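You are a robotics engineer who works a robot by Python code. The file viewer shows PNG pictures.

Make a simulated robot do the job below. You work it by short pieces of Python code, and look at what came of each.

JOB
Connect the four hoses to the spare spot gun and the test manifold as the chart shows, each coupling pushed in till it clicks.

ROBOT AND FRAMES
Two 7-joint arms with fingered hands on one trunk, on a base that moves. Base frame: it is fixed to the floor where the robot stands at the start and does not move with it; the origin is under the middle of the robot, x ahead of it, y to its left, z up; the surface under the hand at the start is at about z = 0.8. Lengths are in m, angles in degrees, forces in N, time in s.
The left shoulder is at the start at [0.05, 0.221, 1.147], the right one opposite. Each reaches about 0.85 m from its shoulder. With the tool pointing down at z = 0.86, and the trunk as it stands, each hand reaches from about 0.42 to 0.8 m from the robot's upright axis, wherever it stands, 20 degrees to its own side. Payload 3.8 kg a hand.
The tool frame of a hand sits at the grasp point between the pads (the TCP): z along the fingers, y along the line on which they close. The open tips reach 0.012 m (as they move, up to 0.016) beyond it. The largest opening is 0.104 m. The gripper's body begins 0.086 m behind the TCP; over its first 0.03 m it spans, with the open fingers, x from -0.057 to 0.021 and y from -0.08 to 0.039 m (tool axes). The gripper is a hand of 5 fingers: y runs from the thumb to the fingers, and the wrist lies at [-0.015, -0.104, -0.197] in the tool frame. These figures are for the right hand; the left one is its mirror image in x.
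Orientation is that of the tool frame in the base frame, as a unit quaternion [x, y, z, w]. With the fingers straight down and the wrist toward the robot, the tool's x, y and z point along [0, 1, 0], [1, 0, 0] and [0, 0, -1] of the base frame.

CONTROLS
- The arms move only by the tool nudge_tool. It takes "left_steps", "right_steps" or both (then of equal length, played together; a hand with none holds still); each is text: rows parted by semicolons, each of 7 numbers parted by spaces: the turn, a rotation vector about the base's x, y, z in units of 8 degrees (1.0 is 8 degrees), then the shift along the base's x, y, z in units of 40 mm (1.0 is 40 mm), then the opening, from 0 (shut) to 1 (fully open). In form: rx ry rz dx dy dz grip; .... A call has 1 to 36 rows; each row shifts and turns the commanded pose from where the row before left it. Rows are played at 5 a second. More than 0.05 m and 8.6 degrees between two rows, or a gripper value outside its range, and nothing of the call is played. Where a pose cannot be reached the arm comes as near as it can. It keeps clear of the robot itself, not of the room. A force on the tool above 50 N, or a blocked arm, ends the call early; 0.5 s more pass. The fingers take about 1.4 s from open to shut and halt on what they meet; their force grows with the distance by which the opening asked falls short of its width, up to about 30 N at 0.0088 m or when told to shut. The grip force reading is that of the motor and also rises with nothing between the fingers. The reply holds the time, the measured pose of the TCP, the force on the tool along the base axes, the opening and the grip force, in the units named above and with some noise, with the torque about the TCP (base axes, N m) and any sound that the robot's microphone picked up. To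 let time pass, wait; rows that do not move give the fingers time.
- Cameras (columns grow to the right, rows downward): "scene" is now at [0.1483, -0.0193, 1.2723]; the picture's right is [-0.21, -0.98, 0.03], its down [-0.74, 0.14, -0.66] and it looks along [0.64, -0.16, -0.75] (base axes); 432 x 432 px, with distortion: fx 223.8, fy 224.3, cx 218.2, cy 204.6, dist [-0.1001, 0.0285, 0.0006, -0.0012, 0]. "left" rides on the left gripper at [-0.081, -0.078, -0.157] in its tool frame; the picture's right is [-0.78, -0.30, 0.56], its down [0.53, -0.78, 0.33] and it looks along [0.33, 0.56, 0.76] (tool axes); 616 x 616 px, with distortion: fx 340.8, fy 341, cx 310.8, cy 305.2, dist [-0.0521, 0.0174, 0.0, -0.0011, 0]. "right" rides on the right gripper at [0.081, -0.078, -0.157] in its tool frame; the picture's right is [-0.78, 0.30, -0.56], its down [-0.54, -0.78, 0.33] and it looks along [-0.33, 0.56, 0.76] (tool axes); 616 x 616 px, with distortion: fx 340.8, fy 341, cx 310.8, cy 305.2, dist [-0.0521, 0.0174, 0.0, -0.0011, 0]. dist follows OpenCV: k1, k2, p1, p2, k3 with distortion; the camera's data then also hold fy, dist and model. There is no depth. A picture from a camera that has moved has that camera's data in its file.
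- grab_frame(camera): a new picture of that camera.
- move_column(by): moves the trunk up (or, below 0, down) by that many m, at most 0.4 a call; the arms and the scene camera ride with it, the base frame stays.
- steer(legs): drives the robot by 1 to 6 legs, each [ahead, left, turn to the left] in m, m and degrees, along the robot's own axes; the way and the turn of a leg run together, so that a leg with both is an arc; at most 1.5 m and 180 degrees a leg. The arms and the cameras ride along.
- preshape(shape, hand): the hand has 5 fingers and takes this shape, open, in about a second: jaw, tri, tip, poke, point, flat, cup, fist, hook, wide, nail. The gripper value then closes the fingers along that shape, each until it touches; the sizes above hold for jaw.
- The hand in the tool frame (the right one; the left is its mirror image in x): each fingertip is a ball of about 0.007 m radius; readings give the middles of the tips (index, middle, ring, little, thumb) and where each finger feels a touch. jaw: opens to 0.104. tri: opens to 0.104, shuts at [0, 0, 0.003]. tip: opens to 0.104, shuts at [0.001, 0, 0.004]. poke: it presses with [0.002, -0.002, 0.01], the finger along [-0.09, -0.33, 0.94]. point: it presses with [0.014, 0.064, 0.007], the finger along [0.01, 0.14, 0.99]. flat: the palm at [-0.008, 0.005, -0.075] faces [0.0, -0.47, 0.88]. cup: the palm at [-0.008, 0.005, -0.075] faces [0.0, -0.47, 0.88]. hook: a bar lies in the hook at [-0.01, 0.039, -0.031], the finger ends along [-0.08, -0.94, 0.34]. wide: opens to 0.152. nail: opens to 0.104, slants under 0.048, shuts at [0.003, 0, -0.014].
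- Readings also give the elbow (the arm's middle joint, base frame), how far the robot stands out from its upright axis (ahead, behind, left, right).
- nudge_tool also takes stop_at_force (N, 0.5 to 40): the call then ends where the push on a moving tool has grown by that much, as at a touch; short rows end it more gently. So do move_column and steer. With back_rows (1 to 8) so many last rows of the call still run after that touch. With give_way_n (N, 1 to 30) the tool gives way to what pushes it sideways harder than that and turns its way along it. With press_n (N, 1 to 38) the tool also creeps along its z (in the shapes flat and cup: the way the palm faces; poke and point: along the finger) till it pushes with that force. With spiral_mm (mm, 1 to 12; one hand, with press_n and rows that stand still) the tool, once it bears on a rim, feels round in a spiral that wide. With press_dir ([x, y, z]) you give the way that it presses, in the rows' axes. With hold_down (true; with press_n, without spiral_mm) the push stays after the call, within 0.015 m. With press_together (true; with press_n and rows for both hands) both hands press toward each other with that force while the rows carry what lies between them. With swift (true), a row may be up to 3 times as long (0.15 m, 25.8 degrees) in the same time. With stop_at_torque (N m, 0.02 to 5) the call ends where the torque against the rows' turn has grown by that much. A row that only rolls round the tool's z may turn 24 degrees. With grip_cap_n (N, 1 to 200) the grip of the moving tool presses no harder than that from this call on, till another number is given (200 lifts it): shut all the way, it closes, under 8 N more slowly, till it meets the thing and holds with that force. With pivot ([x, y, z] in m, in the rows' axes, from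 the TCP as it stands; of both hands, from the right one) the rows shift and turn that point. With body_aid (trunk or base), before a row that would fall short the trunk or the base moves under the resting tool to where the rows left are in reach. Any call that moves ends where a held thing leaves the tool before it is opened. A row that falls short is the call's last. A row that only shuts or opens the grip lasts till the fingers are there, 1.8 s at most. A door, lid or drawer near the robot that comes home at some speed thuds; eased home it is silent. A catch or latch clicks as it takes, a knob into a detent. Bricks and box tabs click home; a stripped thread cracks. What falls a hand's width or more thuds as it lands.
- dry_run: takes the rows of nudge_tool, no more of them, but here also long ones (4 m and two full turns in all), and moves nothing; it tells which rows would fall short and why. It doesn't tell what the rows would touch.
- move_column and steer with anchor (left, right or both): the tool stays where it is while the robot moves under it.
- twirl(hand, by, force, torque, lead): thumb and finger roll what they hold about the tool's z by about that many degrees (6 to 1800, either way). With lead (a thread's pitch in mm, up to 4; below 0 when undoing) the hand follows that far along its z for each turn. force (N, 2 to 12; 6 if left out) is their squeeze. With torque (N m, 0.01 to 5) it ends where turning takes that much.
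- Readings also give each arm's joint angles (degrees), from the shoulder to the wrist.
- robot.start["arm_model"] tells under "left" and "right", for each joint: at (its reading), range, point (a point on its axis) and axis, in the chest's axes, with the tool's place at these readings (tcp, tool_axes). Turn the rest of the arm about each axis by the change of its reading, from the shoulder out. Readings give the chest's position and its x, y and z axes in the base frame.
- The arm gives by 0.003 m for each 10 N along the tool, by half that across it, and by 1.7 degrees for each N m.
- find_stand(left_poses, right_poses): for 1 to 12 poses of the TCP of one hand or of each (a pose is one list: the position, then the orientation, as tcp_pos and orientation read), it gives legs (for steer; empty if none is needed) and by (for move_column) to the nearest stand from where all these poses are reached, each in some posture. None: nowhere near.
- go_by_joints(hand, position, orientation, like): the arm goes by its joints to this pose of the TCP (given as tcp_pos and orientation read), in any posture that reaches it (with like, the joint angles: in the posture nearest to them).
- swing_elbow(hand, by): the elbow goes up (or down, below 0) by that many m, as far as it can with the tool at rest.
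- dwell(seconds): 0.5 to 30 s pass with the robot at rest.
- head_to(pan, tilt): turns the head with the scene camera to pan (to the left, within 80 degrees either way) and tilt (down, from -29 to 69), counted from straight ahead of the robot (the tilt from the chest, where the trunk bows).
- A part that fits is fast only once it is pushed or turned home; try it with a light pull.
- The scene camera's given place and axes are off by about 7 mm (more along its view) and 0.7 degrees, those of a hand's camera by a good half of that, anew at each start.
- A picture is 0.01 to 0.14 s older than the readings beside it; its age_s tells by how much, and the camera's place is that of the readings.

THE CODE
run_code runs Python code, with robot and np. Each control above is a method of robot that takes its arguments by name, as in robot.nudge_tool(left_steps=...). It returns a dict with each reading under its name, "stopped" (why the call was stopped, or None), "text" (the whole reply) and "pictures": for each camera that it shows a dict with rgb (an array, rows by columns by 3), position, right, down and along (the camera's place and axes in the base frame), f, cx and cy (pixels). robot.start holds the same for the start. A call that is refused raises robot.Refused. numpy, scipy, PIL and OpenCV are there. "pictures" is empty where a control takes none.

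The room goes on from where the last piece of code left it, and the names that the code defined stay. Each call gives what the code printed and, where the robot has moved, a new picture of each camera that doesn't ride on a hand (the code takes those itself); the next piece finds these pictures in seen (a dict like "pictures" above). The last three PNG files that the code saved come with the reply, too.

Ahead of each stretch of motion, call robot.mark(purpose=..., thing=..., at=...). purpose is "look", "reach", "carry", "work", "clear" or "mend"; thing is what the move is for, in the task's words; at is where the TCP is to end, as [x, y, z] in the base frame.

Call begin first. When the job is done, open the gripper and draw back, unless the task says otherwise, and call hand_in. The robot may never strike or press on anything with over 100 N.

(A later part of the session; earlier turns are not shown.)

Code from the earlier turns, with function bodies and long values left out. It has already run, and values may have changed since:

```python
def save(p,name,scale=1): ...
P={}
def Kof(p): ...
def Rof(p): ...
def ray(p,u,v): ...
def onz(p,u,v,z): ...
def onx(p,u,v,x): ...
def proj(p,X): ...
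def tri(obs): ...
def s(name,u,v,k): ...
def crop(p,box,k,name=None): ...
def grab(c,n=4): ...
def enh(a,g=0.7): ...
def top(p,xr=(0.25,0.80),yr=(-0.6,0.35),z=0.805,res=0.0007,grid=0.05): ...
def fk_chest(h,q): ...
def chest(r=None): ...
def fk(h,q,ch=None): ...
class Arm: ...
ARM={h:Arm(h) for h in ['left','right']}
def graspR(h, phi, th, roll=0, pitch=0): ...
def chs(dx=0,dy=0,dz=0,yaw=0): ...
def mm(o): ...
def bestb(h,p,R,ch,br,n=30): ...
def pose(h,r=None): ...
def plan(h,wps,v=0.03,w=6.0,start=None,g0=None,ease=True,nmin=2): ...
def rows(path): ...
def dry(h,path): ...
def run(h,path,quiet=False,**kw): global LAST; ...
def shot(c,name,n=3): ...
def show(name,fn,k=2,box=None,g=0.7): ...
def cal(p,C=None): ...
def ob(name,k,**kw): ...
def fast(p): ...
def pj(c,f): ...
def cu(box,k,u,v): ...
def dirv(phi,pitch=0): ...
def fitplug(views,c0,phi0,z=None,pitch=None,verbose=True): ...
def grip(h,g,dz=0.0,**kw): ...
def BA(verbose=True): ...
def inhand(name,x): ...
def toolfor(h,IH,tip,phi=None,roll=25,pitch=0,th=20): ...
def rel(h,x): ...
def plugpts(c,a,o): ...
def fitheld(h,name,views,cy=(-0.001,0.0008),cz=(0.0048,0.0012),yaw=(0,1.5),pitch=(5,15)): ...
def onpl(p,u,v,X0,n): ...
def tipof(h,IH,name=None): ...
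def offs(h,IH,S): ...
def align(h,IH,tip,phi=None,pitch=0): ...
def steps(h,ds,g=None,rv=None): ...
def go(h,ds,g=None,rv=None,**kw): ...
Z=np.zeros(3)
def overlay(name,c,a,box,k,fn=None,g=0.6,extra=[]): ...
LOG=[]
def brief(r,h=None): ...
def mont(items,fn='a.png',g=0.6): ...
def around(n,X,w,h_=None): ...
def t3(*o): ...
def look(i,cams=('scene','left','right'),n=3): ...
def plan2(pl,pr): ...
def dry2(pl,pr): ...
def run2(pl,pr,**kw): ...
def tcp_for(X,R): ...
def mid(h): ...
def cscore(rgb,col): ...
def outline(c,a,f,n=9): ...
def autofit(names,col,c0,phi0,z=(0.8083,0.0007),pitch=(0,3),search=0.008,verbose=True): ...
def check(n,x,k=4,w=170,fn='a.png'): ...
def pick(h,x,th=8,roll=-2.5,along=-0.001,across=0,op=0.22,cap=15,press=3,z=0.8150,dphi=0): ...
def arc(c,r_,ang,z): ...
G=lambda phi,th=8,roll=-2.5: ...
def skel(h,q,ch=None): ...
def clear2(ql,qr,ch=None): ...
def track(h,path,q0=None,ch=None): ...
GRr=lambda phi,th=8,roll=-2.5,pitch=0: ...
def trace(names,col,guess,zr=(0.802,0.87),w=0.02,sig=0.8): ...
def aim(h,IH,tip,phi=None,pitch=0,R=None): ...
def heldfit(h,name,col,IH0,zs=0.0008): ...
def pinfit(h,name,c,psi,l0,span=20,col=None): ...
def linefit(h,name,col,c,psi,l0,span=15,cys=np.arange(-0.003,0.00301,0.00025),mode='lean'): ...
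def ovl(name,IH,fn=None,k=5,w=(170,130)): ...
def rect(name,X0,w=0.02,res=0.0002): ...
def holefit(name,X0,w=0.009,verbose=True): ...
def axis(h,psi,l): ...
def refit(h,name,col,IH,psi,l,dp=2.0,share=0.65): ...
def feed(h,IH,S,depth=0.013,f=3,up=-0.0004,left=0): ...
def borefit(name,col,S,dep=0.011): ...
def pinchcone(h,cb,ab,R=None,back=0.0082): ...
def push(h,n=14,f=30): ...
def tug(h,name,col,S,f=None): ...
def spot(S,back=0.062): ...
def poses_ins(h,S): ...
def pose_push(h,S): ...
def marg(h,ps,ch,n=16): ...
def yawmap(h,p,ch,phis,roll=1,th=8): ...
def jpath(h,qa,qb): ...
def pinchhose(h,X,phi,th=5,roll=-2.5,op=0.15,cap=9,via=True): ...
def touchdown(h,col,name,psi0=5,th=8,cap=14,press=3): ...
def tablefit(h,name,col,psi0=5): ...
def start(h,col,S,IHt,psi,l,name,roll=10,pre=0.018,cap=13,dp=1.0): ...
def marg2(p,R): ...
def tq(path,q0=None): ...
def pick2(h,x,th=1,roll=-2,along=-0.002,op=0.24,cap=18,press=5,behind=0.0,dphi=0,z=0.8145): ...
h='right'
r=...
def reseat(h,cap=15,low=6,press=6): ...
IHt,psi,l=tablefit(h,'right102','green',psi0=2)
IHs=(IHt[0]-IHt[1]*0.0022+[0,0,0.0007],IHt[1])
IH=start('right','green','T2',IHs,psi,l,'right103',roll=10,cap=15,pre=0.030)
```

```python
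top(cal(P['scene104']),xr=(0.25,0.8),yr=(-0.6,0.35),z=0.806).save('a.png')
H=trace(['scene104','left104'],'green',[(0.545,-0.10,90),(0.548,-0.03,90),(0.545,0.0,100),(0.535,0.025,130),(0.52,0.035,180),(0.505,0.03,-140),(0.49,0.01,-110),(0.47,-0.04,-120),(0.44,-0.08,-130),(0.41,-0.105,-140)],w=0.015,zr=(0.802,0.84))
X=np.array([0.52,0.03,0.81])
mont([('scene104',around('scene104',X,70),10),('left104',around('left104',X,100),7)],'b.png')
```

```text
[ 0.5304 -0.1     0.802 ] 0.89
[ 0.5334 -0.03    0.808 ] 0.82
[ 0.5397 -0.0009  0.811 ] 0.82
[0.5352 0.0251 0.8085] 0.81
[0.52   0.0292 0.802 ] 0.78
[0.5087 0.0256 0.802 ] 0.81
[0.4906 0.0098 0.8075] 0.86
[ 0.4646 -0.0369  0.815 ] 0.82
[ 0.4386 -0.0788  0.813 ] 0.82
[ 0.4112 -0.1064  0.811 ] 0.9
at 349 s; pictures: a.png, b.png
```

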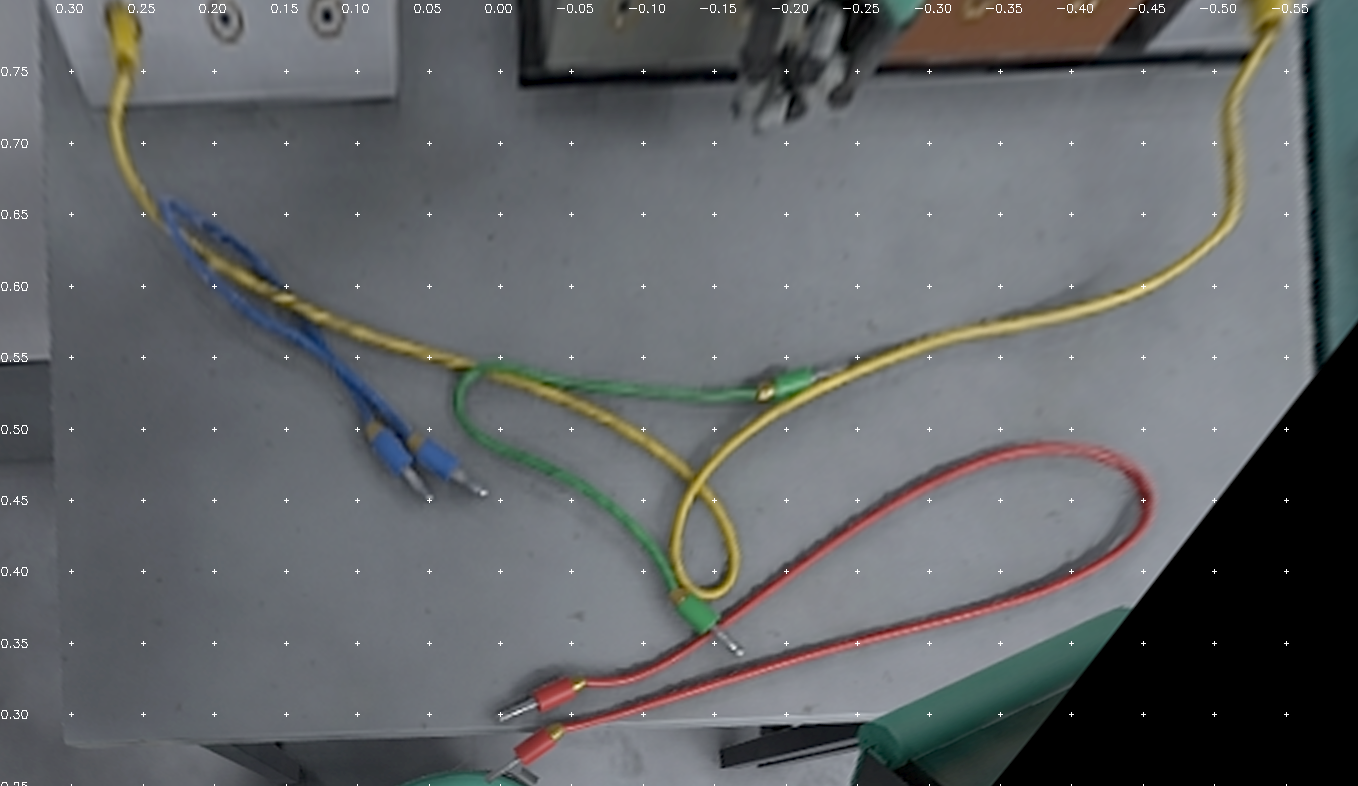

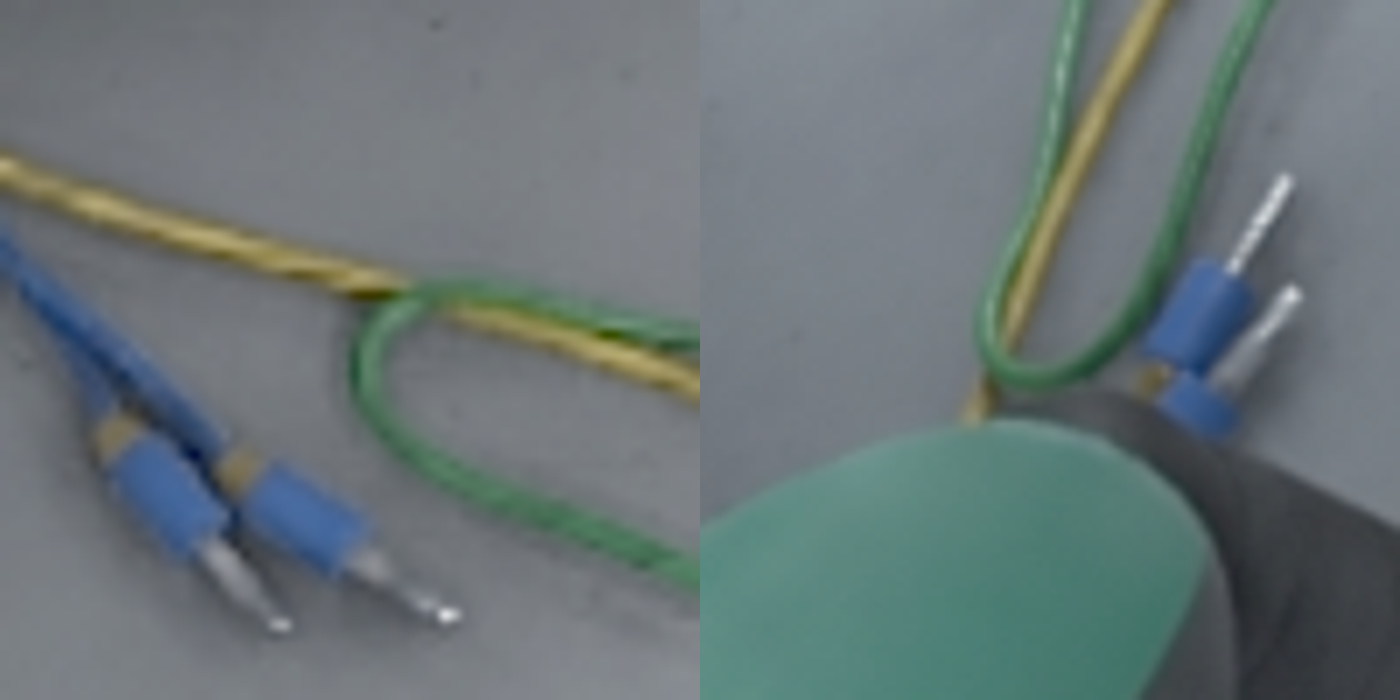

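```python
h='right'
wpA=[(np.array([0.62,-0.10,0.885]),GRr(-55,3,8),0.15),(np.array([0.545,0.0,0.875]),GRr(-135,3,5),0.15),(np.array([0.515,0.028,0.845]),GRr(-172,3,-1),0.15)]
pa=plan(h,wpA,v=0.035,w=7)
tq=track(h,pa);print(len(pa));
for q,e in tq[::3]+[tq[-1]]: print(q.round(),round(float(e),4),int(ARM[h].margin(q[None])[0]))
dry(h,pa)
wpB=[(np.array([0.515,0.028,0.812]),GRr(-172,3,-1),0),(np.array([0.53,0.0,0.93]),GRr(-165,3,15),0),(np.array([0.58,-0.07,1.09]),GRr(-130,3,30),0),(np.array([0.65,-0.23,1.11]),GRr(-85,3,30),0),(np.array([0.55,-0.23,1.0]),GRr(-85,3,20),0),(np.array([0.42,-0.23,0.83]),GRr(-85,3,5),0)]
pb=plan(h,wpB,v=0.035,w=7,start=pa[-1][:2],g0=0)
tq2=track(h,pb,tq[-1][0])
for (q,e),p in list(zip(tq2,pb))[::2]: print(p[0].round(2),q.round(),round(float(e),4),int(ARM[h].margin(q[None])[0]))
print(robot.start['arm_model']['right'].keys() if hasattr(robot.start['arm_model']['right'],'keys') else robot.start['arm_model']['right'])
```

```text
32
[  96.   65. -102.   88. -109.   99.  -44.] 0.0 16
[  96.   63. -101.   89. -106.  103.  -34.] 0.0 12
[  96.   62.  -99.   88. -101.  107.  -20.] 0.0 7
[ 96.  61. -97.  88. -93. 111.  -2.] 0.0 4
[ 94.  60. -94.  88. -84. 111.  22.] 0.0 4
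[ 92.  59. -92.  88. -73. 106.  47.] 0.0 8
[ 90.  60. -90.  91. -66.  96.  71.] 0.0 18
[ 89.  64. -90.  97. -63.  83.  92.] 0.0 31
[ 87.  69. -90. 104. -63.  71. 108.] 0.0 40
[ 85.  73. -91. 110. -65.  59. 120.] 0.0 34
[ 84.  76. -93. 114. -69.  50. 130.] 0.0 29
[ 83.  77. -93. 116. -71.  48. 133.] 0.0 28
dry 31 rows: every row is in reach
right fingertips at the last pose, as now bent (base frame): [[0.506, 0.032, 0.841], [0.524, 0.035, 0.84], [0.545, 0.024, 0.899], [0.556, 0.025, 0.905], [0.517, 0.023, 0.842]]
[0.52 0.03 0.84] [ 83.  77. -93. 116. -71.  48. 133.] 0.0 28
[0.52 0.03 0.81] [ 80.  75. -95. 113. -72.  44. 131.] 0.0 30
[0.52 0.02 0.83] [ 84.  74. -95. 114. -76.  51. 136.] 0.0 29
[0.52 0.01 0.88] [ 90.  74. -92. 116. -76.  63. 140.] 0.0 28
[ 0.53 -0.    0.94] [ 97.  72. -88. 115. -74.  76. 140.] 0.0 29
[ 0.55 -0.02  1.01] [104.  69. -84. 110. -70.  91. 131.] 0.0 24
[ 0.57 -0.05  1.07] [111.  66. -81. 104. -69. 105. 118.] 0.0 9
[ 0.59 -0.09  1.1 ] [115.  68. -83. 101. -71. 113.  97.] 0.0 2
[ 0.63 -0.17  1.11] [ 143.   73. -115.   94.  -70.  113.   65.] 0.0 2
[ 0.65 -0.23  1.11] [ 163.   73. -138.   89.  -73.  113.   37.] 0.0 2
[ 0.62 -0.23  1.08] [ 168.   77. -145.   95.  -72.  113.   35.] 0.0096 2
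[ 0.56 -0.23  1.01] [ 168.   86. -145.  107.  -75.  113.   44.] 0.0612 2
[ 0.52 -0.23  0.96] [ 85.  99. -73. 118. -75. 110.  43.] 0.0 4
[ 0.49 -0.23  0.92] [ 82. 102. -78. 122. -75. 105.  43.] 0.0 10
[ 0.46 -0.23  0.89] [ 78. 103. -82. 125. -77. 100.  43.] 0.0 14
[ 0.44 -0.23  0.86] [ 76. 103. -86. 126. -78.  96.  44.] 0.0 18
[ 0.42 -0.23  0.83] [ 73. 102. -90. 126. -80.  93.  44.] 0.0 17
dict_keys(['at', 'range', 'point', 'axis', 'slides', 'tcp', 'tool_axes'])
at 349 s; pictures: scene
```

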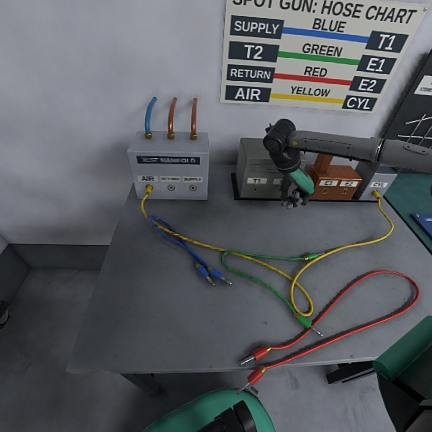

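```python
wpA=[(np.array([0.62,-0.10,0.88]),GRr(-55,3,14),0.15),(np.array([0.545,0.0,0.87]),GRr(-135,3,6),0.15),(np.array([0.515,0.029,0.838]),GRr(-172,3,-2),0.15)]
pa=plan(h,wpA,v=0.04,w=7.5)
print(len(pa),min(int(ARM[h].margin(q[None])[0]) for q,e in track(h,pa)))
robot.mark(purpose='reach',thing='green hose, at its bend',at=[0.515,0.029,0.811])
r=run(h,pa);print(r['right_joint angles'])
look(105)
X=np.array([0.52,0.03,0.81])
show('right105','a.png',k=2)
mont([('right105',around('right105',X,200),4),('left105',around('left105',X,100),7)],'b.png')
```

```text
30 8
Traceback (most recent call last):
  File "code167", line 5, in <module>
    r=run(h,pa);print(r['right_joint angles'])
  File "code12", line 31, in run
    r=robot.nudge_tool(**{h+'_steps':rows(path)},**kw);GR[h]=float(path[-1][2])
Refused: row 14 steps farther than a row can; nothing moved
at 349 s; pictures: scene
```

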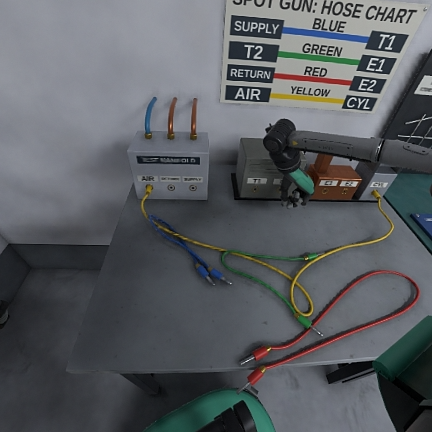

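```python
pa=plan(h,wpA,v=0.04,w=6.9)
robot.mark(purpose='reach',thing='green hose, at its bend',at=[0.515,0.029,0.811])
r=run(h,pa);print(r['right_joint angles'])
look(105)
X=np.array([0.52,0.03,0.81])
show('right105','a.png',k=2)
mont([('right105',around('right105',X,200),4),('left105',around('left105',X,100),7)],'b.png')
```

```text
t 355.4 stopped: None base [0.0565, 0.0444, 24.9]
right [0.5161, 0.0306, 0.8376] [-0.068, 0.997, 0.018, -0.027] F [0.7, 0.2, -0.2] M [0.01, -0.03, -0.01] open 0.0179 gf 0.0 q [82.9, 76.9, -93.7, 115.2, -69.6, 46.3, 131.7]
  > right joints allow a turn about the tool's z of: [20.0, -330.0]
  err mm [ 1.1  1.6 -0.4] deg [ 0.3 -0.  -0.3]
[82.9, 76.9, -93.7, 115.2, -69.6, 46.3, 131.7]
at 355 s; pictures: scene, a.png, b.png
```

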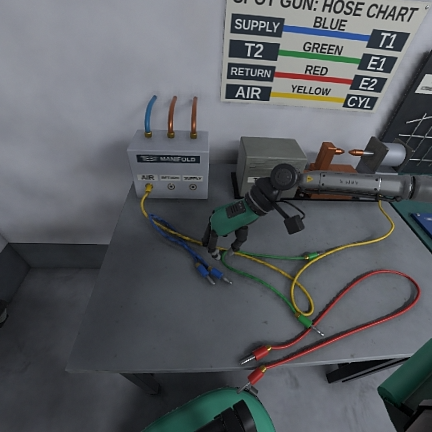

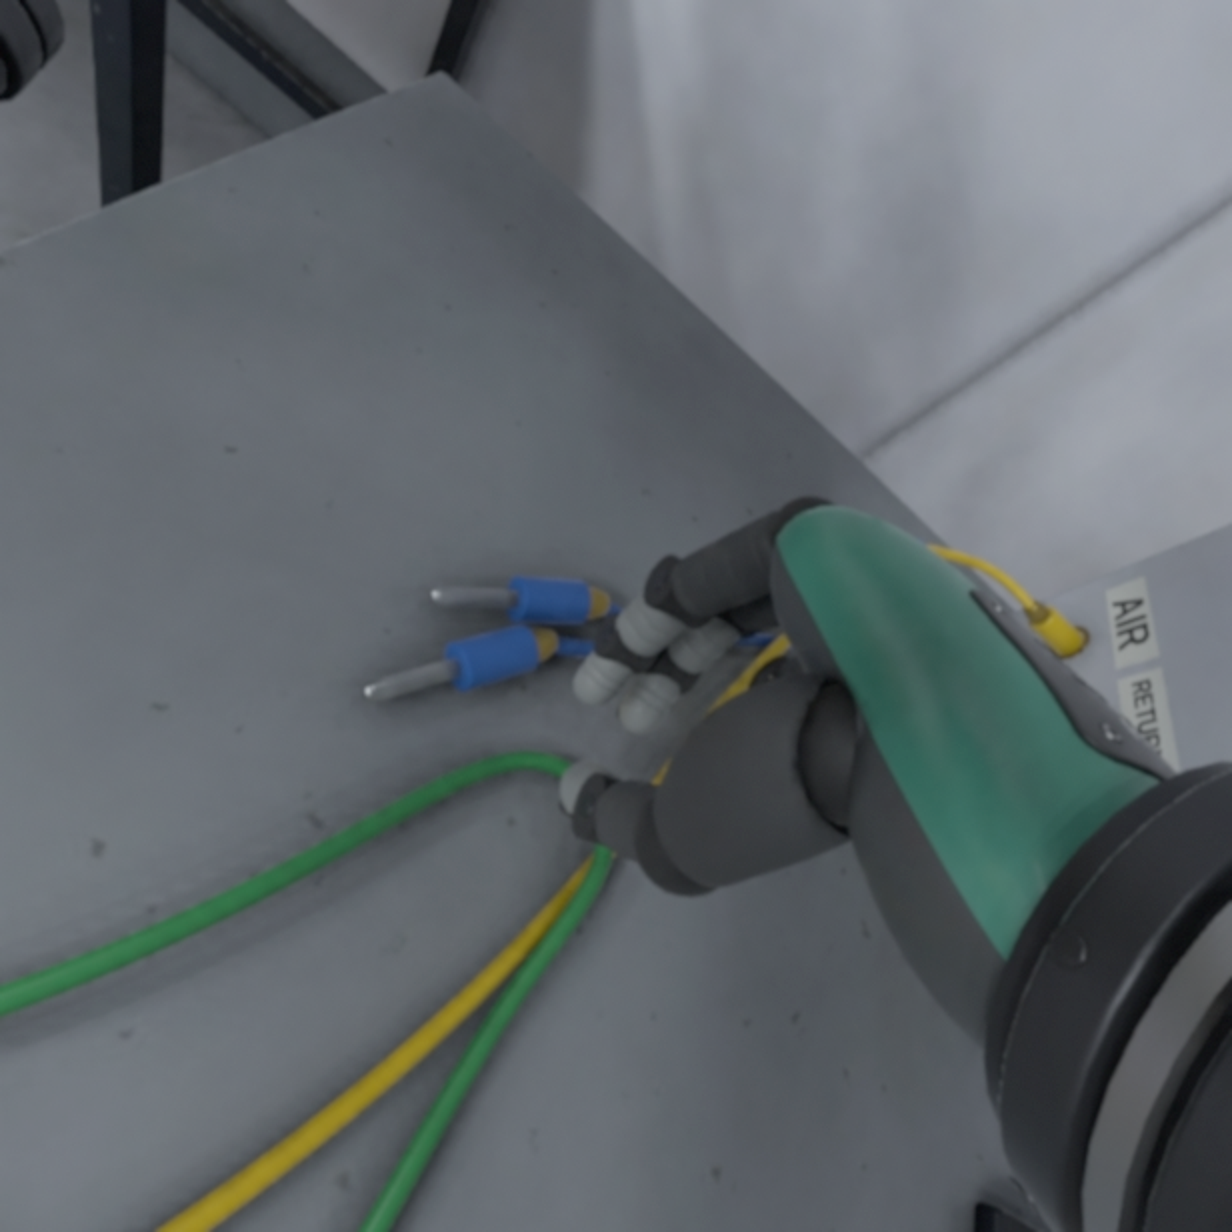

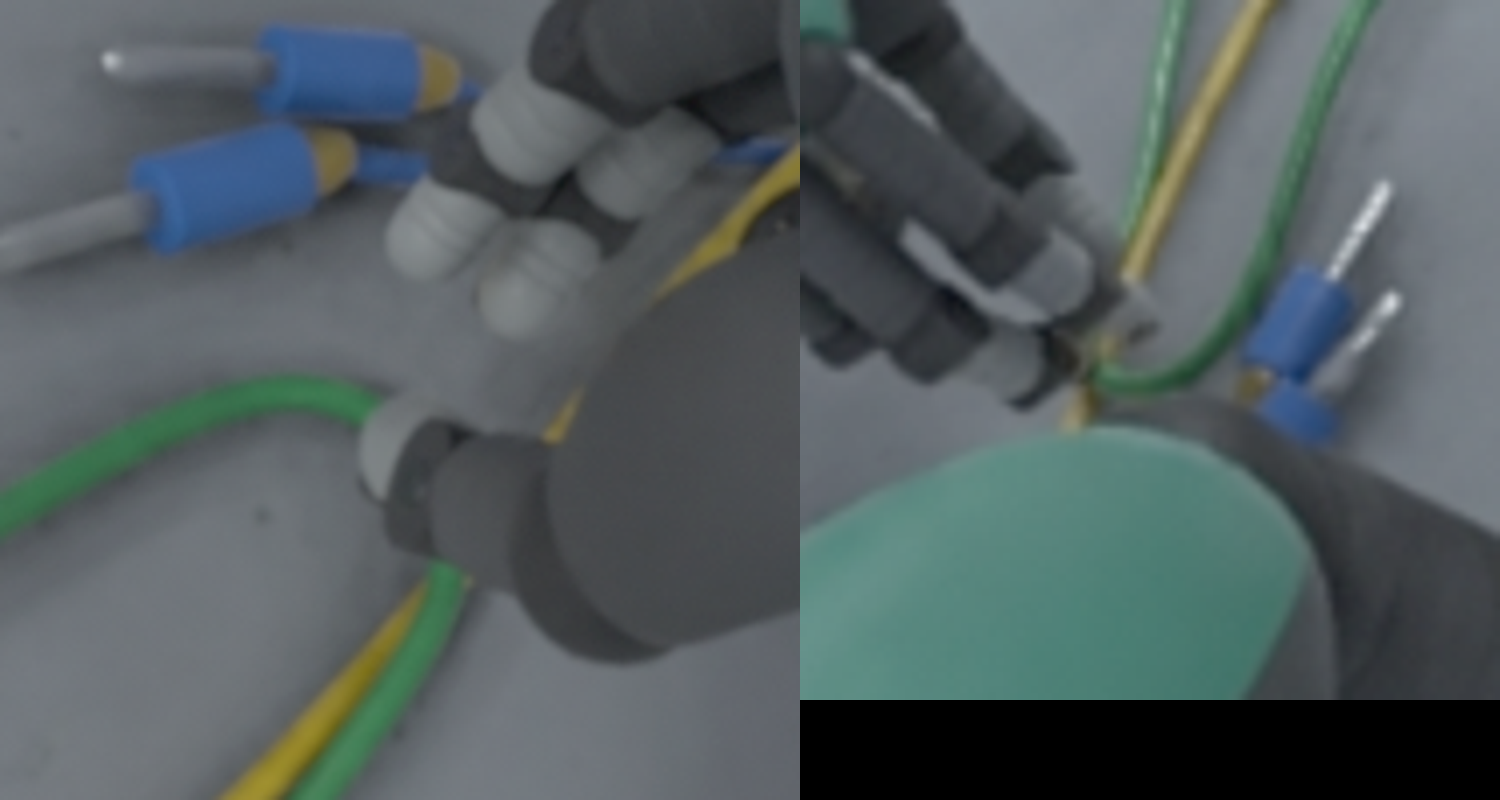

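```python
H=trace(['right105','left104','scene104'],'green',[(0.540,-0.02,90),(0.541,0.0,100),(0.515,0.029,-172),(0.508,0.027,-150),(0.50,0.022,-135),(0.49,0.01,-120),(0.478,-0.012,-120),(0.465,-0.037,-120)],w=0.012,zr=(0.800,0.83))
H=trace(['right105','left105'],'green',[(0.515,0.029,-172),(0.508,0.027,-150),(0.50,0.022,-135),(0.49,0.01,-120),(0.478,-0.012,-120),(0.465,-0.037,-120)],w=0.012,zr=(0.800,0.83))
print(trace(['right105','left104'],'yellow',[(0.52,-0.06,-115),(0.53,-0.035,-110)],w=0.012,zr=(0.795,0.83)))
xb1=autofit(['right105','scene104'],'blue',[0.48,0.04,0.8083],-125);xb2=autofit(['right105','scene104'],'blue',[0.487,0.075,0.8083],-145)
```

```text
[ 0.5368 -0.02    0.8085] 0.85
[ 0.539  -0.0003  0.8115] 0.83
[0.5151 0.0286 0.803 ] 0.83
[0.5086 0.026  0.8035] 0.81
[0.5014 0.0206 0.8045] 0.84
[0.4917 0.009  0.806 ] 0.86
[ 0.479  -0.0126  0.8105] 0.85
[ 0.466  -0.0376  0.8135] 0.85
[0.5151 0.0286 0.803 ] 0.83
[0.5086 0.026  0.8035] 0.86
[0.5014 0.0206 0.8045] 0.82
[0.4917 0.009  0.8065] 0.86
[ 0.4794 -0.0128  0.8105] 0.83
[ 0.466  -0.0376  0.814 ] 0.83
[ 0.5156 -0.058   0.806 ] 0.9
[ 0.5259 -0.0335  0.807 ] 0.9
[[ 0.5156 -0.058   0.806 ]
 [ 0.5259 -0.0335  0.807 ]]
auto [0.4769 0.0434 0.8076] phi -124.6 pitch -1.1 score 46.3
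auto [0.4819 0.0747 0.8075] phi -139.9 pitch 0.7 score 43.2
at 355 s; pictures: none, as the robot has not moved
```

```python
Xp=np.array([0.481,-0.009,0.810]);R0_=GRr(-120,0,-2)
pa=plan(h,[(Xp+[0.008,0.01,0.02],GRr(-130,0,-2),0.15),(Xp+[0,0,0.004],R0_,0.15)],v=0.012,w=6)
tq=track(h,pa);print(len(pa),tq[-1][0].round())
wpB=[(np.array([0.485,-0.03,0.90]),GRr(-115,0,14),0),(np.array([0.53,-0.07,1.0]),GRr(-90,5,38),0),(np.array([0.61,-0.16,1.05]),GRr(-45,25,36),0),(np.array([0.63,-0.24,1.04]),GRr(-10,28,22),0),(np.array([0.56,-0.26,0.95]),GRr(-10,15,14),0),(np.array([0.466,-0.268,0.825]),GRr(-10,3,4),0)]
pb=plan(h,wpB,v=0.03,w=6,start=pa[-1][:2],g0=0)
tq2=track(h,pb,tq[-1][0])
for (q,e),p in list(zip(tq2,pb))[::2]: print(p[0].round(2),q.round(),round(float(e),4),int(ARM[h].margin(q[None])[0]))
print(robot.start['arm_model']['right']['range'])
```

```text
12 [ 81.  69. -93. 106. -61.  75.  82.]
[ 0.48 -0.01  0.81] [ 81.  69. -93. 106. -61.  75.  82.] 0.0 38
[ 0.48 -0.02  0.84] [ 85.  71. -92. 112. -65.  77.  87.] 0.0 32
[ 0.48 -0.02  0.87] [ 89.  73. -91. 117. -68.  81.  91.] 0.0 27
[ 0.49 -0.03  0.9 ] [ 93.  75. -89. 121. -71.  85.  95.] 0.0 22
[ 0.49 -0.04  0.93] [ 96.  75. -87. 124. -73.  91.  93.] 0.0 19
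[ 0.51 -0.05  0.97] [100.  75. -85. 127. -76.  97.  90.] 0.0 17
[ 0.53 -0.07  0.99] [103.  76. -83. 129. -81. 102.  83.] 0.0 12
[ 0.55 -0.09  1.02] [106.  78. -82. 127. -84. 108.  68.] 0.0 6
[ 0.59 -0.13  1.04] [109.  80. -83. 123. -91. 113.  47.] 0.0 2
[ 0.61 -0.16  1.05] [119.  85. -93. 123. -98. 113.  26.] 0.0 2
[ 0.62 -0.2   1.05] [ 119.   91.  -93.  122. -105.  112.    4.] 0.0 2
[ 0.63 -0.23  1.04] [ 119.   97.  -93.  122. -111.  109.  -16.] 0.0 5
[ 0.62 -0.25  1.03] [ 117.   99.  -94.  122. -113.  109.  -28.] 0.0 6
[ 0.58 -0.26  0.98] [ 114.  105.  -97.  128. -114.  108.  -29.] 0.0 6
[ 0.55 -0.26  0.93] [ 110.  108. -102.  132. -116.  107.  -29.] 0.0 7
[ 0.52 -0.26  0.9 ] [ 106.  109. -105.  134. -118.  106.  -27.] 0.0 8
[ 0.5  -0.27  0.87] [ 103.  109. -109.  135. -120.  105.  -25.] 0.0 8
[ 0.48 -0.27  0.85] [ 101.  108. -113.  136. -122.  104.  -23.] 0.0 8
[ 0.47 -0.27  0.82] [  99.  106. -116.  136. -124.  103.  -21.] 0.0 8
[[-66.0, 170.0], [-23.0, 147.0], [-147.0, 147.0], [2.0, 144.0], [-164.0, 164.0], [-115.0, 115.0], [-172.0, 172.0]]
at 355 s; pictures: none, as the robot has not moved
```

```python
robot.mark(purpose='reach',thing='green hose, next to its bend',at=[0.479,-0.013,0.814])
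r=pinchhose('right',[0.4785,-0.0135,0.8098],-119,th=5,roll=-2.5,op=0.15,cap=10)
shot('right','right106',1);show('right106','a.png',k=2)
```

```text
stop None err [ 0.4  3.2 -3.2] [0.2, -0.7, 0.9]
t 361.3 stopped: None base [0.0565, 0.0444, 24.9]
right [0.4806, -0.0128, 0.814] [-0.506, 0.861, -0.008, -0.048] F [0.4, -0.2, 0.7] M [0.0, 0.01, 0.02] open 0.0002 gf 10.6 q [80.9, 65.4, -93.3, 102.8, -61.4, 79.3, 84.9]
  > left_mean force: [0.1, 0.22, 0.06]
  > right_mean force: [-0.68, 0.05, 1.07]
  > right_touch: [-, [-0.0119, 0.0032, 0.0131], -, -, -]
  > right joints allow a turn about the tool's z of: [70.0, -270.0]
[[0.0083, 0.0049, 0.005], [-0.0077, 0.0037, 0.0054], [-0.0243, -0.0068, -0.0577], [-0.0357, -0.0087, -0.0631], [0.0011, -0.0119, 0.0042]] [ 0.481  -0.0189  0.8097]
at 361 s; pictures: scene, a.png
```

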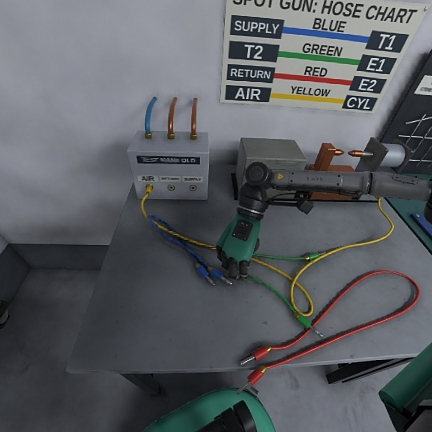

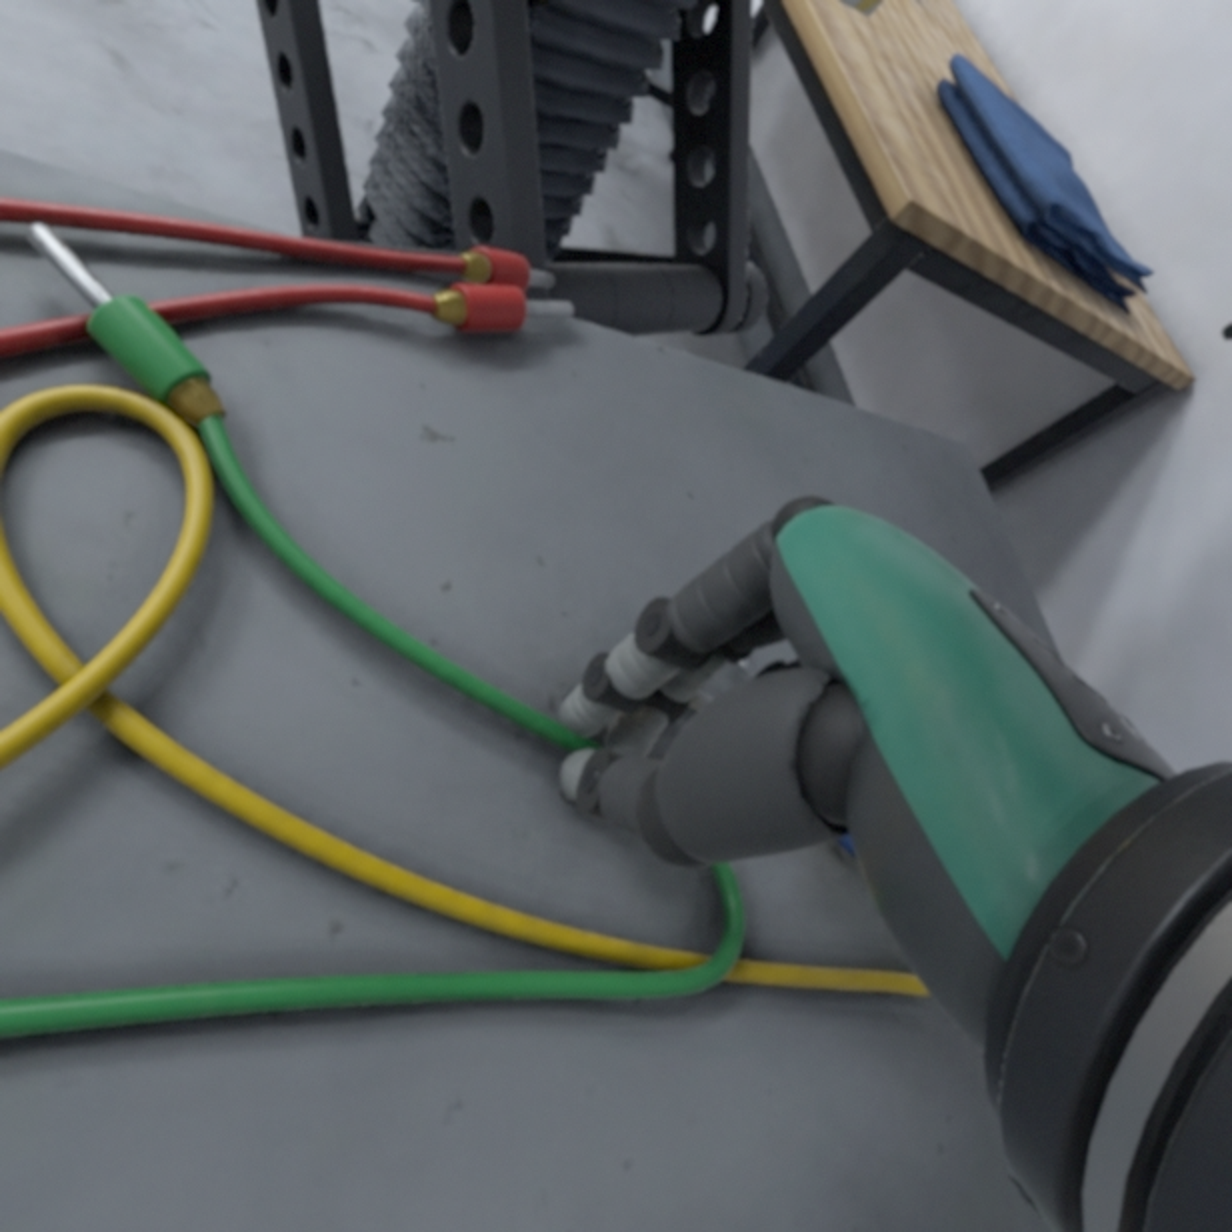

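```python
import re as RE
for i,t_ in enumerate(LOG):
    if not isinstance(t_,str): continue
    m=RE.findall(r'opening[^\n]{0,60}',t_)
    if i==len(LOG)-1: print(t_)
cnt=0
for i,t_ in enumerate(LOG):
    tt=RE.search(r'(?:time|t)[ =:]+([0-9.]+)',t_)
    o=RE.findall(r'opening[ =:]+([0-9.]+)',t_);g=RE.findall(r'grip force[ =:]+([0-9.]+)',t_);tc=RE.findall(r'touch[^\n]*',t_)
    if any(float(a)<0.005 and float(b)>5 for a,b in zip(o,g)): print(i,tt and tt.group(1),o,g,[x[:160] for x in tc])
mont([('right106',(250,320,350,420),10)],'b.png')
```

```text
time_s: 361.3
left_tcp_pos: [0.2979, 0.3813, 0.9418]
left_orientation: [0.993, 0.089, -0.069, 0.031]
left_contact_force: [-0.2, 0.1, -0.6]
left_mean force: [0.1, 0.22, 0.06]
left_moment: [0.02, 0.01, -0.03]
left_opening: 0.0243
left_grasp_force: 0.1
left_shape: tri
left_fingertips: [[-0.0082, 0.0195, 0.004], [0.009, 0.0202, 0.0039], [0.025, -0.007, -0.0552], [0.0359, -0.009, -0.0619], [0.0001, -0.0205, 0.0028]]
left_joint angles: [68.8, 71.6, -60.7, 113.7, 121.7, -84.1, -62.8]
left_elbow: [-0.0045, 0.5574, 1.1069]
right_tcp_pos: [0.4806, -0.0128, 0.814]
right_orientation: [-0.506, 0.861, -0.008, -0.048]
right_contact_force: [0.4, -0.2, 0.7]
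right_mean force: [-0.68, 0.05, 1.07]
right_moment: [0.0, 0.01, 0.02]
right_opening: 0.0002
right_grasp_force: 10.6
right_shape: tri
right_fingertips: [[0.0083, 0.0049, 0.005], [-0.0077, 0.0037, 0.0054], [-0.0243, -0.0068, -0.0577], [-0.0357, -0.0087, -0.0631], [0.0011, -0.0119, 0.0042]]
right_touch: [-, [-0.0119, 0.0032, 0.0131], -, -, -]
right_joint angles: [80.9, 65.4, -93.3, 102.8, -61.4, 79.3, 84.9]
right_elbow: [0.4294, -0.3051, 1.106]
right joints allow a turn about the tool's z of: [70.0, -270.0]
trunk travel left (down, up): [-0.228, 0.229]
robot x, y, heading: [0.0565, 0.0444, 24.9]
stands out: [0.51, 0.389, 0.563, 0.542]
chest position: [0.0668, 0.0487, 1.1553]
chest axes: [[0.8986, 0.4165, -0.1379], [-0.4205, 0.9073, 0.0], [0.1251, 0.058, 0.9905]]
head pan, tilt: [-25.1, 35.9]
at 361 s; pictures: b.png
```

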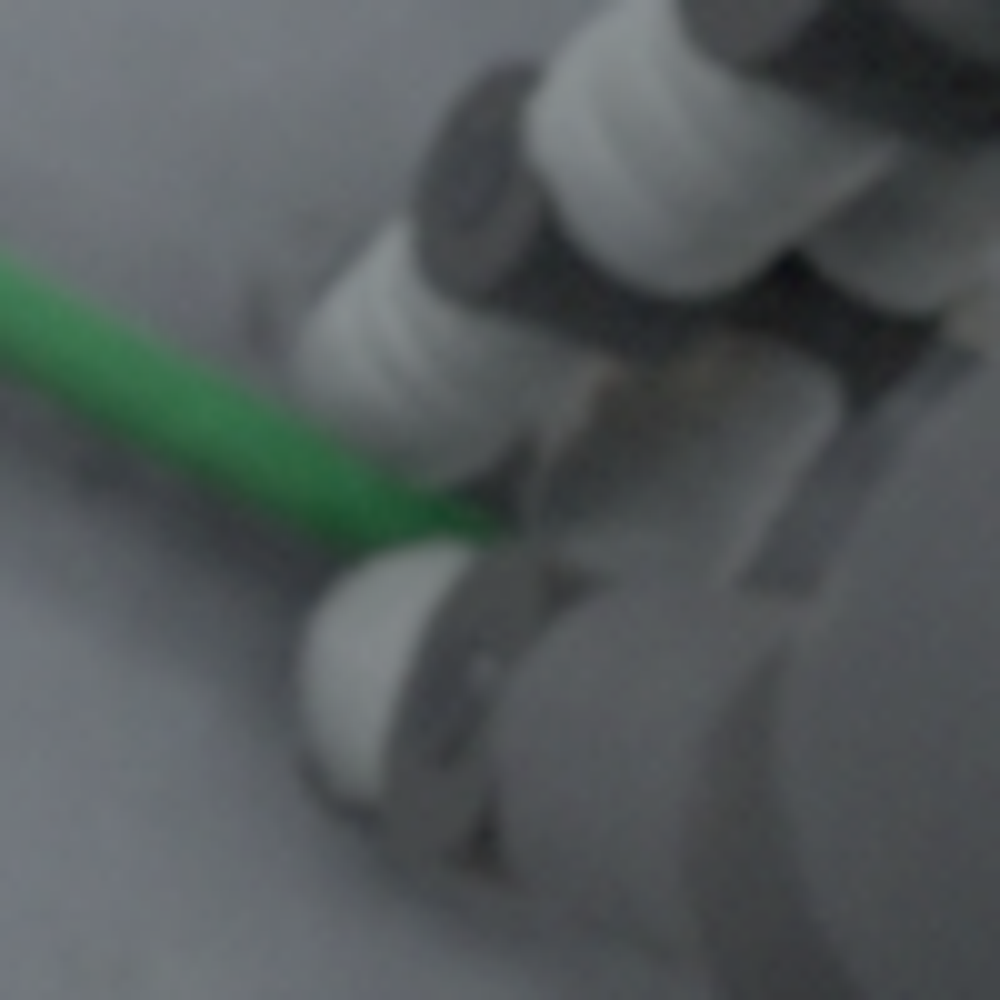

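```python
def parse(t_):
    d={}
    for ln in t_.split('\n'):
        if ': ' in ln: k,v=ln.split(': ',1);d[k]=v
    return d
for i,t_ in enumerate(LOG):
    d=parse(t_)
    for hh in ('left','right'):
        try:
            if float(d[hh+'_grasp_force'])>4 and float(d[hh+'_opening'])<0.008:
                ft=eval(d[hh+'_fingertips'])
                print(d['time_s'],hh[0],d[hh+'_shape'],'z',eval(d[hh+'_tcp_pos'])[2],'op',d[hh+'_opening'],'gf',d[hh+'_grasp_force'],(np.array(ft)[[0,1,4]]*1e3).round(1).tolist(),d.get(hh+'_touch'))
        except KeyError as e: pass
```

```text
47.7 r tip z 0.8499 op 0.0018 gf 20.0 [[2.4, 12.4, 4.8], [-8.5, -3.2, -52.3], [0.2, -5.5, 4.2]] [[0.0019, 0.0075, 0.0062], -, -, -, [0.001, -0.0011, 0.0047]]
49.2 r tip z 0.8519 op 0.0016 gf 27.8 [[1.3, 12.9, 4.3], [-9.2, -2.0, -58.8], [-1.3, -5.8, 2.7]] [[0.0017, 0.0087, 0.0052], -, -, -, [0.001, -0.0004, 0.0051]]
50.9 r tip z 0.8513 op 0.0016 gf 27.9 [[1.7, 11.9, 3.7], [-9.2, -2.0, -58.8], [-1.3, -5.8, 2.7]] [[0.0013, 0.0093, 0.0046], -, -, -, [-0.0001, -0.0009, 0.0046]]
52.9 r tip z 0.8546 op 0.0017 gf 28.1 [[1.7, 11.9, 3.7], [-9.2, -2.0, -58.8], [-1.3, -5.8, 2.7]] [[0.0005, 0.0092, 0.0054], -, -, -, [-0.0008, -0.001, 0.0039]]
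53.7 r tip z 0.8534 op 0.002 gf 28.5 [[1.7, 11.9, 3.7], [-9.2, -2.0, -58.8], [-1.9, -6.2, 3.1]] [[-0.0001, 0.0089, 0.0052], -, -, -, [0.0001, -0.0006, 0.0039]]
55.1 r tip z 0.8524 op 0.0019 gf 28.1 [[1.7, 11.9, 3.7], [-9.2, -2.0, -58.8], [-1.8, -6.4, 3.4]] [[0.0008, 0.0084, 0.0049], -, -, -, [0.0013, -0.0016, 0.0038]]
56.4 r tip z 0.8518 op 0.0015 gf 27.6 [[1.5, 11.7, 3.6], [-9.2, -2.0, -58.8], [-1.4, -7.1, 3.8]] [[0.0018, 0.0074, 0.0048], -, -, -, [0.001, -0.0012, 0.0046]]
81.0 r tri z 0.9903 op 0.0 gf 13.2 [[9.2, 4.7, 4.1], [-8.9, 5.3, 4.1], [-0.2, -5.7, 3.3]] None
93.5 r tip z 0.8126 op 0.0073 gf 5.0 [[-0.7, 17.8, 3.4], [-7.7, -3.1, -51.6], [0.0, -5.2, 2.2]] [[0.0008, 0.013, 0.0065], -, -, -, [-0.0053, -0.0063, 0.011]]
95.2 r tip z 0.8127 op 0.0074 gf 4.9 [[-0.7, 17.8, 3.4], [-7.6, -3.0, -54.0], [0.0, -5.2, 2.2]] [[0.0016, 0.013, 0.0068], -, -, -, [-0.0049, -0.0044, 0.0097]]
98.2 r tip z 0.8139 op 0.0 gf 5.0 [[-0.5, 17.3, 5.3], [-9.4, -4.1, -50.1], [0.2, -4.6, 4.3]] [[0.001, 0.015, 0.0066], -, -, -, [-0.0055, -0.0062, 0.0106]]
106.8 r tip z 0.8155 op 0.0026 gf 6.8 [[1.2, 11.5, 5.7], [-9.5, -3.6, -48.8], [0.5, -9.3, 2.8]] [[0.0021, 0.0077, 0.0058], -, -, -, [0.0005, -0.0032, 0.0047]]
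113.5 r tip z 0.8435 op 0.0013 gf 18.4 [[1.3, 8.7, 3.4], [-7.7, -2.7, -58.6], [-3.8, -8.9, 2.5]] [[0.0004, 0.0045, 0.0052], -, -, -, [-0.002, -0.0033, 0.005]]
116.5 r tip z 0.8301 op 0.0001 gf 8.1 [[1.3, 9.8, 4.0], [-7.7, -2.7, -58.6], [-3.8, -8.9, 2.5]] [[0.001, 0.005, 0.0063], -, -, -, [-0.0005, -0.0038, 0.005]]
175.8 r tri z 0.9496 op 0.0015 gf 12.6 [[9.0, 4.3, 3.2], [-9.3, 1.9, 1.8], [0.8, -2.2, 0.2]] None
184.3 r tri z 0.8159 op 0.0 gf 8.9 [[9.4, 6.0, 4.7], [-7.8, 6.2, 6.0], [1.1, -10.3, 4.0]] None
185.6 r tri z 0.834 op 0.0 gf 9.2 [[9.4, 6.0, 4.7], [-7.8, 6.2, 6.0], [1.1, -10.3, 4.0]] None
190.2 r tri z 0.8223 op 0.0 gf 8.9 [[9.1, 7.0, 5.8], [-8.2, 5.6, 6.1], [1.1, -10.3, 4.0]] None
192.3 r tri z 0.8185 op 0.0 gf 8.9 [[10.2, 7.1, 4.7], [-8.2, 5.6, 6.1], [2.3, -11.4, 4.0]] None
194.7 r tri z 0.8156 op 0.0 gf 9.3 [[9.9, 5.7, 4.7], [-8.2, 5.6, 6.1], [2.3, -11.4, 4.0]] [-, [-0.012, 0.0045, 0.0131], -, -, -]
253.6 r tip z 0.8482 op 0.0019 gf 19.0 [[2.1, 7.6, 4.3], [-9.1, -2.5, -53.2], [-0.2, -12.0, 2.8]] [[0.0021, 0.0047, 0.005], -, -, -, [0.0001, -0.0068, 0.0039]]
256.9 r tip z 0.8509 op 0.0013 gf 28.3 [[1.1, 5.9, 4.2], [-8.8, -1.4, -58.9], [-8.4, -9.8, 2.1]] [[0.0025, 0.0039, 0.0042], -, -, -, [-0.0056, -0.0081, 0.0023]]
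259.2 r tip z 0.8505 op 0.0006 gf 29.9 [[2.1, 3.2, 2.9], [-8.8, -1.4, -58.9], [-8.4, -9.8, 2.1]] [[0.0032, 0.0035, 0.0037], -, -, -, [-0.0046, -0.0073, 0.001]]
260.3 r tip z 0.8494 op 0.0002 gf 29.7 [[2.1, 3.8, 3.0], [-8.8, -1.4, -58.9], [-7.0, -9.0, 2.0]] [[0.0035, 0.0035, 0.0048], -, -, -, [-0.0038, -0.0063, 0.0025]]
286.5 r tri z 0.8146 op 0.0001 gf 10.0 [[6.8, -2.8, 2.1], [-7.5, 2.2, 5.0], [-0.1, -7.4, 4.0]] None
287.4 r tri z 0.8295 op 0.0001 gf 10.3 [[6.8, -2.8, 2.1], [-8.9, -2.7, 3.3], [-0.5, -4.3, 3.6]] None
302.2 r tri z 0.8141 op 0.0 gf 9.6 [[8.8, 3.7, 4.6], [-9.7, 5.9, 4.0], [-0.2, -12.7, 3.9]] [-, [-0.0131, 0.0025, 0.0127], -, -, [0.0013, -0.017, 0.0131]]
305.8 r tri z 0.8671 op 0.0 gf 9.5 [[8.8, 3.7, 4.6], [-9.6, 5.7, 5.0], [0.8, -13.0, 3.5]] None
307.7 r tri z 0.8155 op 0.0 gf 9.3 [[8.8, 3.7, 4.6], [-9.6, 5.7, 5.0], [-0.6, -12.7, 4.2]] None
334.7 r tri z 0.8164 op 0.0077 gf 4.4 [[8.5, 11.8, 4.1], [-9.0, 10.5, 5.0], [-0.3, -12.8, 3.5]] [[0.0077, 0.0063, 0.0057], [-0.0085, 0.0065, 0.006], -, -, [-0.0003, -0.0076, 0.0046]]
348.7 r tri z 0.8519 op 0.0001 gf 8.9 [[9.2, 5.0, 3.6], [-8.9, 5.1, 4.8], [-0.3, -5.6, 3.3]] None
361.3 r tri z 0.814 op 0.0002 gf 10.6 [[8.3, 4.9, 5.0], [-7.7, 3.7, 5.4], [1.1, -11.9, 4.2]] [-, [-0.0119, 0.0032, 0.0131], -, -, -]
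at 361 s; pictures: none, as the robot has not moved
```

```python
wpB=[(np.array([0.485,-0.025,0.89]),GRr(-116,2,10),0),(np.array([0.52,-0.06,0.98]),GRr(-98,5,36),0),(np.array([0.575,-0.11,1.04]),GRr(-65,20,46),0)]
pb=plan(h,wpB,v=0.022,w=5)
tq=track(h,pb);print(len(pb),[int(ARM[h].margin(q[None])[0]) for q,e in tq],tq[-1][0].round())
robot.mark(purpose='carry',thing='green hose, turned toward T2 and E1',at=[0.466,-0.268,0.82])
r=run(h,pb);print(r['right_fingertips'])
look(107,n=1)
show('scene107','a.png',k=2.5);show('left107','b.png',k=1.6);show('right107','c.png',k=1.6)
```

```text
20 [35, 35, 34, 33, 31, 29, 26, 24, 21, 19, 17, 15, 12, 10, 8, 7, 6, 6, 5, 5] [107.  81. -82. 130. -94. 109.  59.]
t 365.6 stopped: None base [0.0565, 0.0444, 24.9]
right [0.5723, -0.1087, 1.0391] [0.73, -0.542, 0.342, -0.237] F [-0.3, 0.1, -0.4] M [0.02, 0.04, -0.01] open 0.0002 gf 9.7 q [104.2, 80.5, -79.7, 130.7, -94.6, 109.6, 59.8]
  > right joints allow a turn about the tool's z of: [100.0, -80.0]
  err mm [-2.7  1.3 -0.9] deg [-0.3  0.1  0.2]
[[0.0097, 0.0046, 0.0054], [-0.0082, 0.0041, 0.0036], [-0.0252, -0.0049, -0.066], [-0.0367, -0.0062, -0.0696], [0.0021, -0.0123, 0.0045]]
at 366 s; pictures: scene, a.png, b.png, c.png
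```

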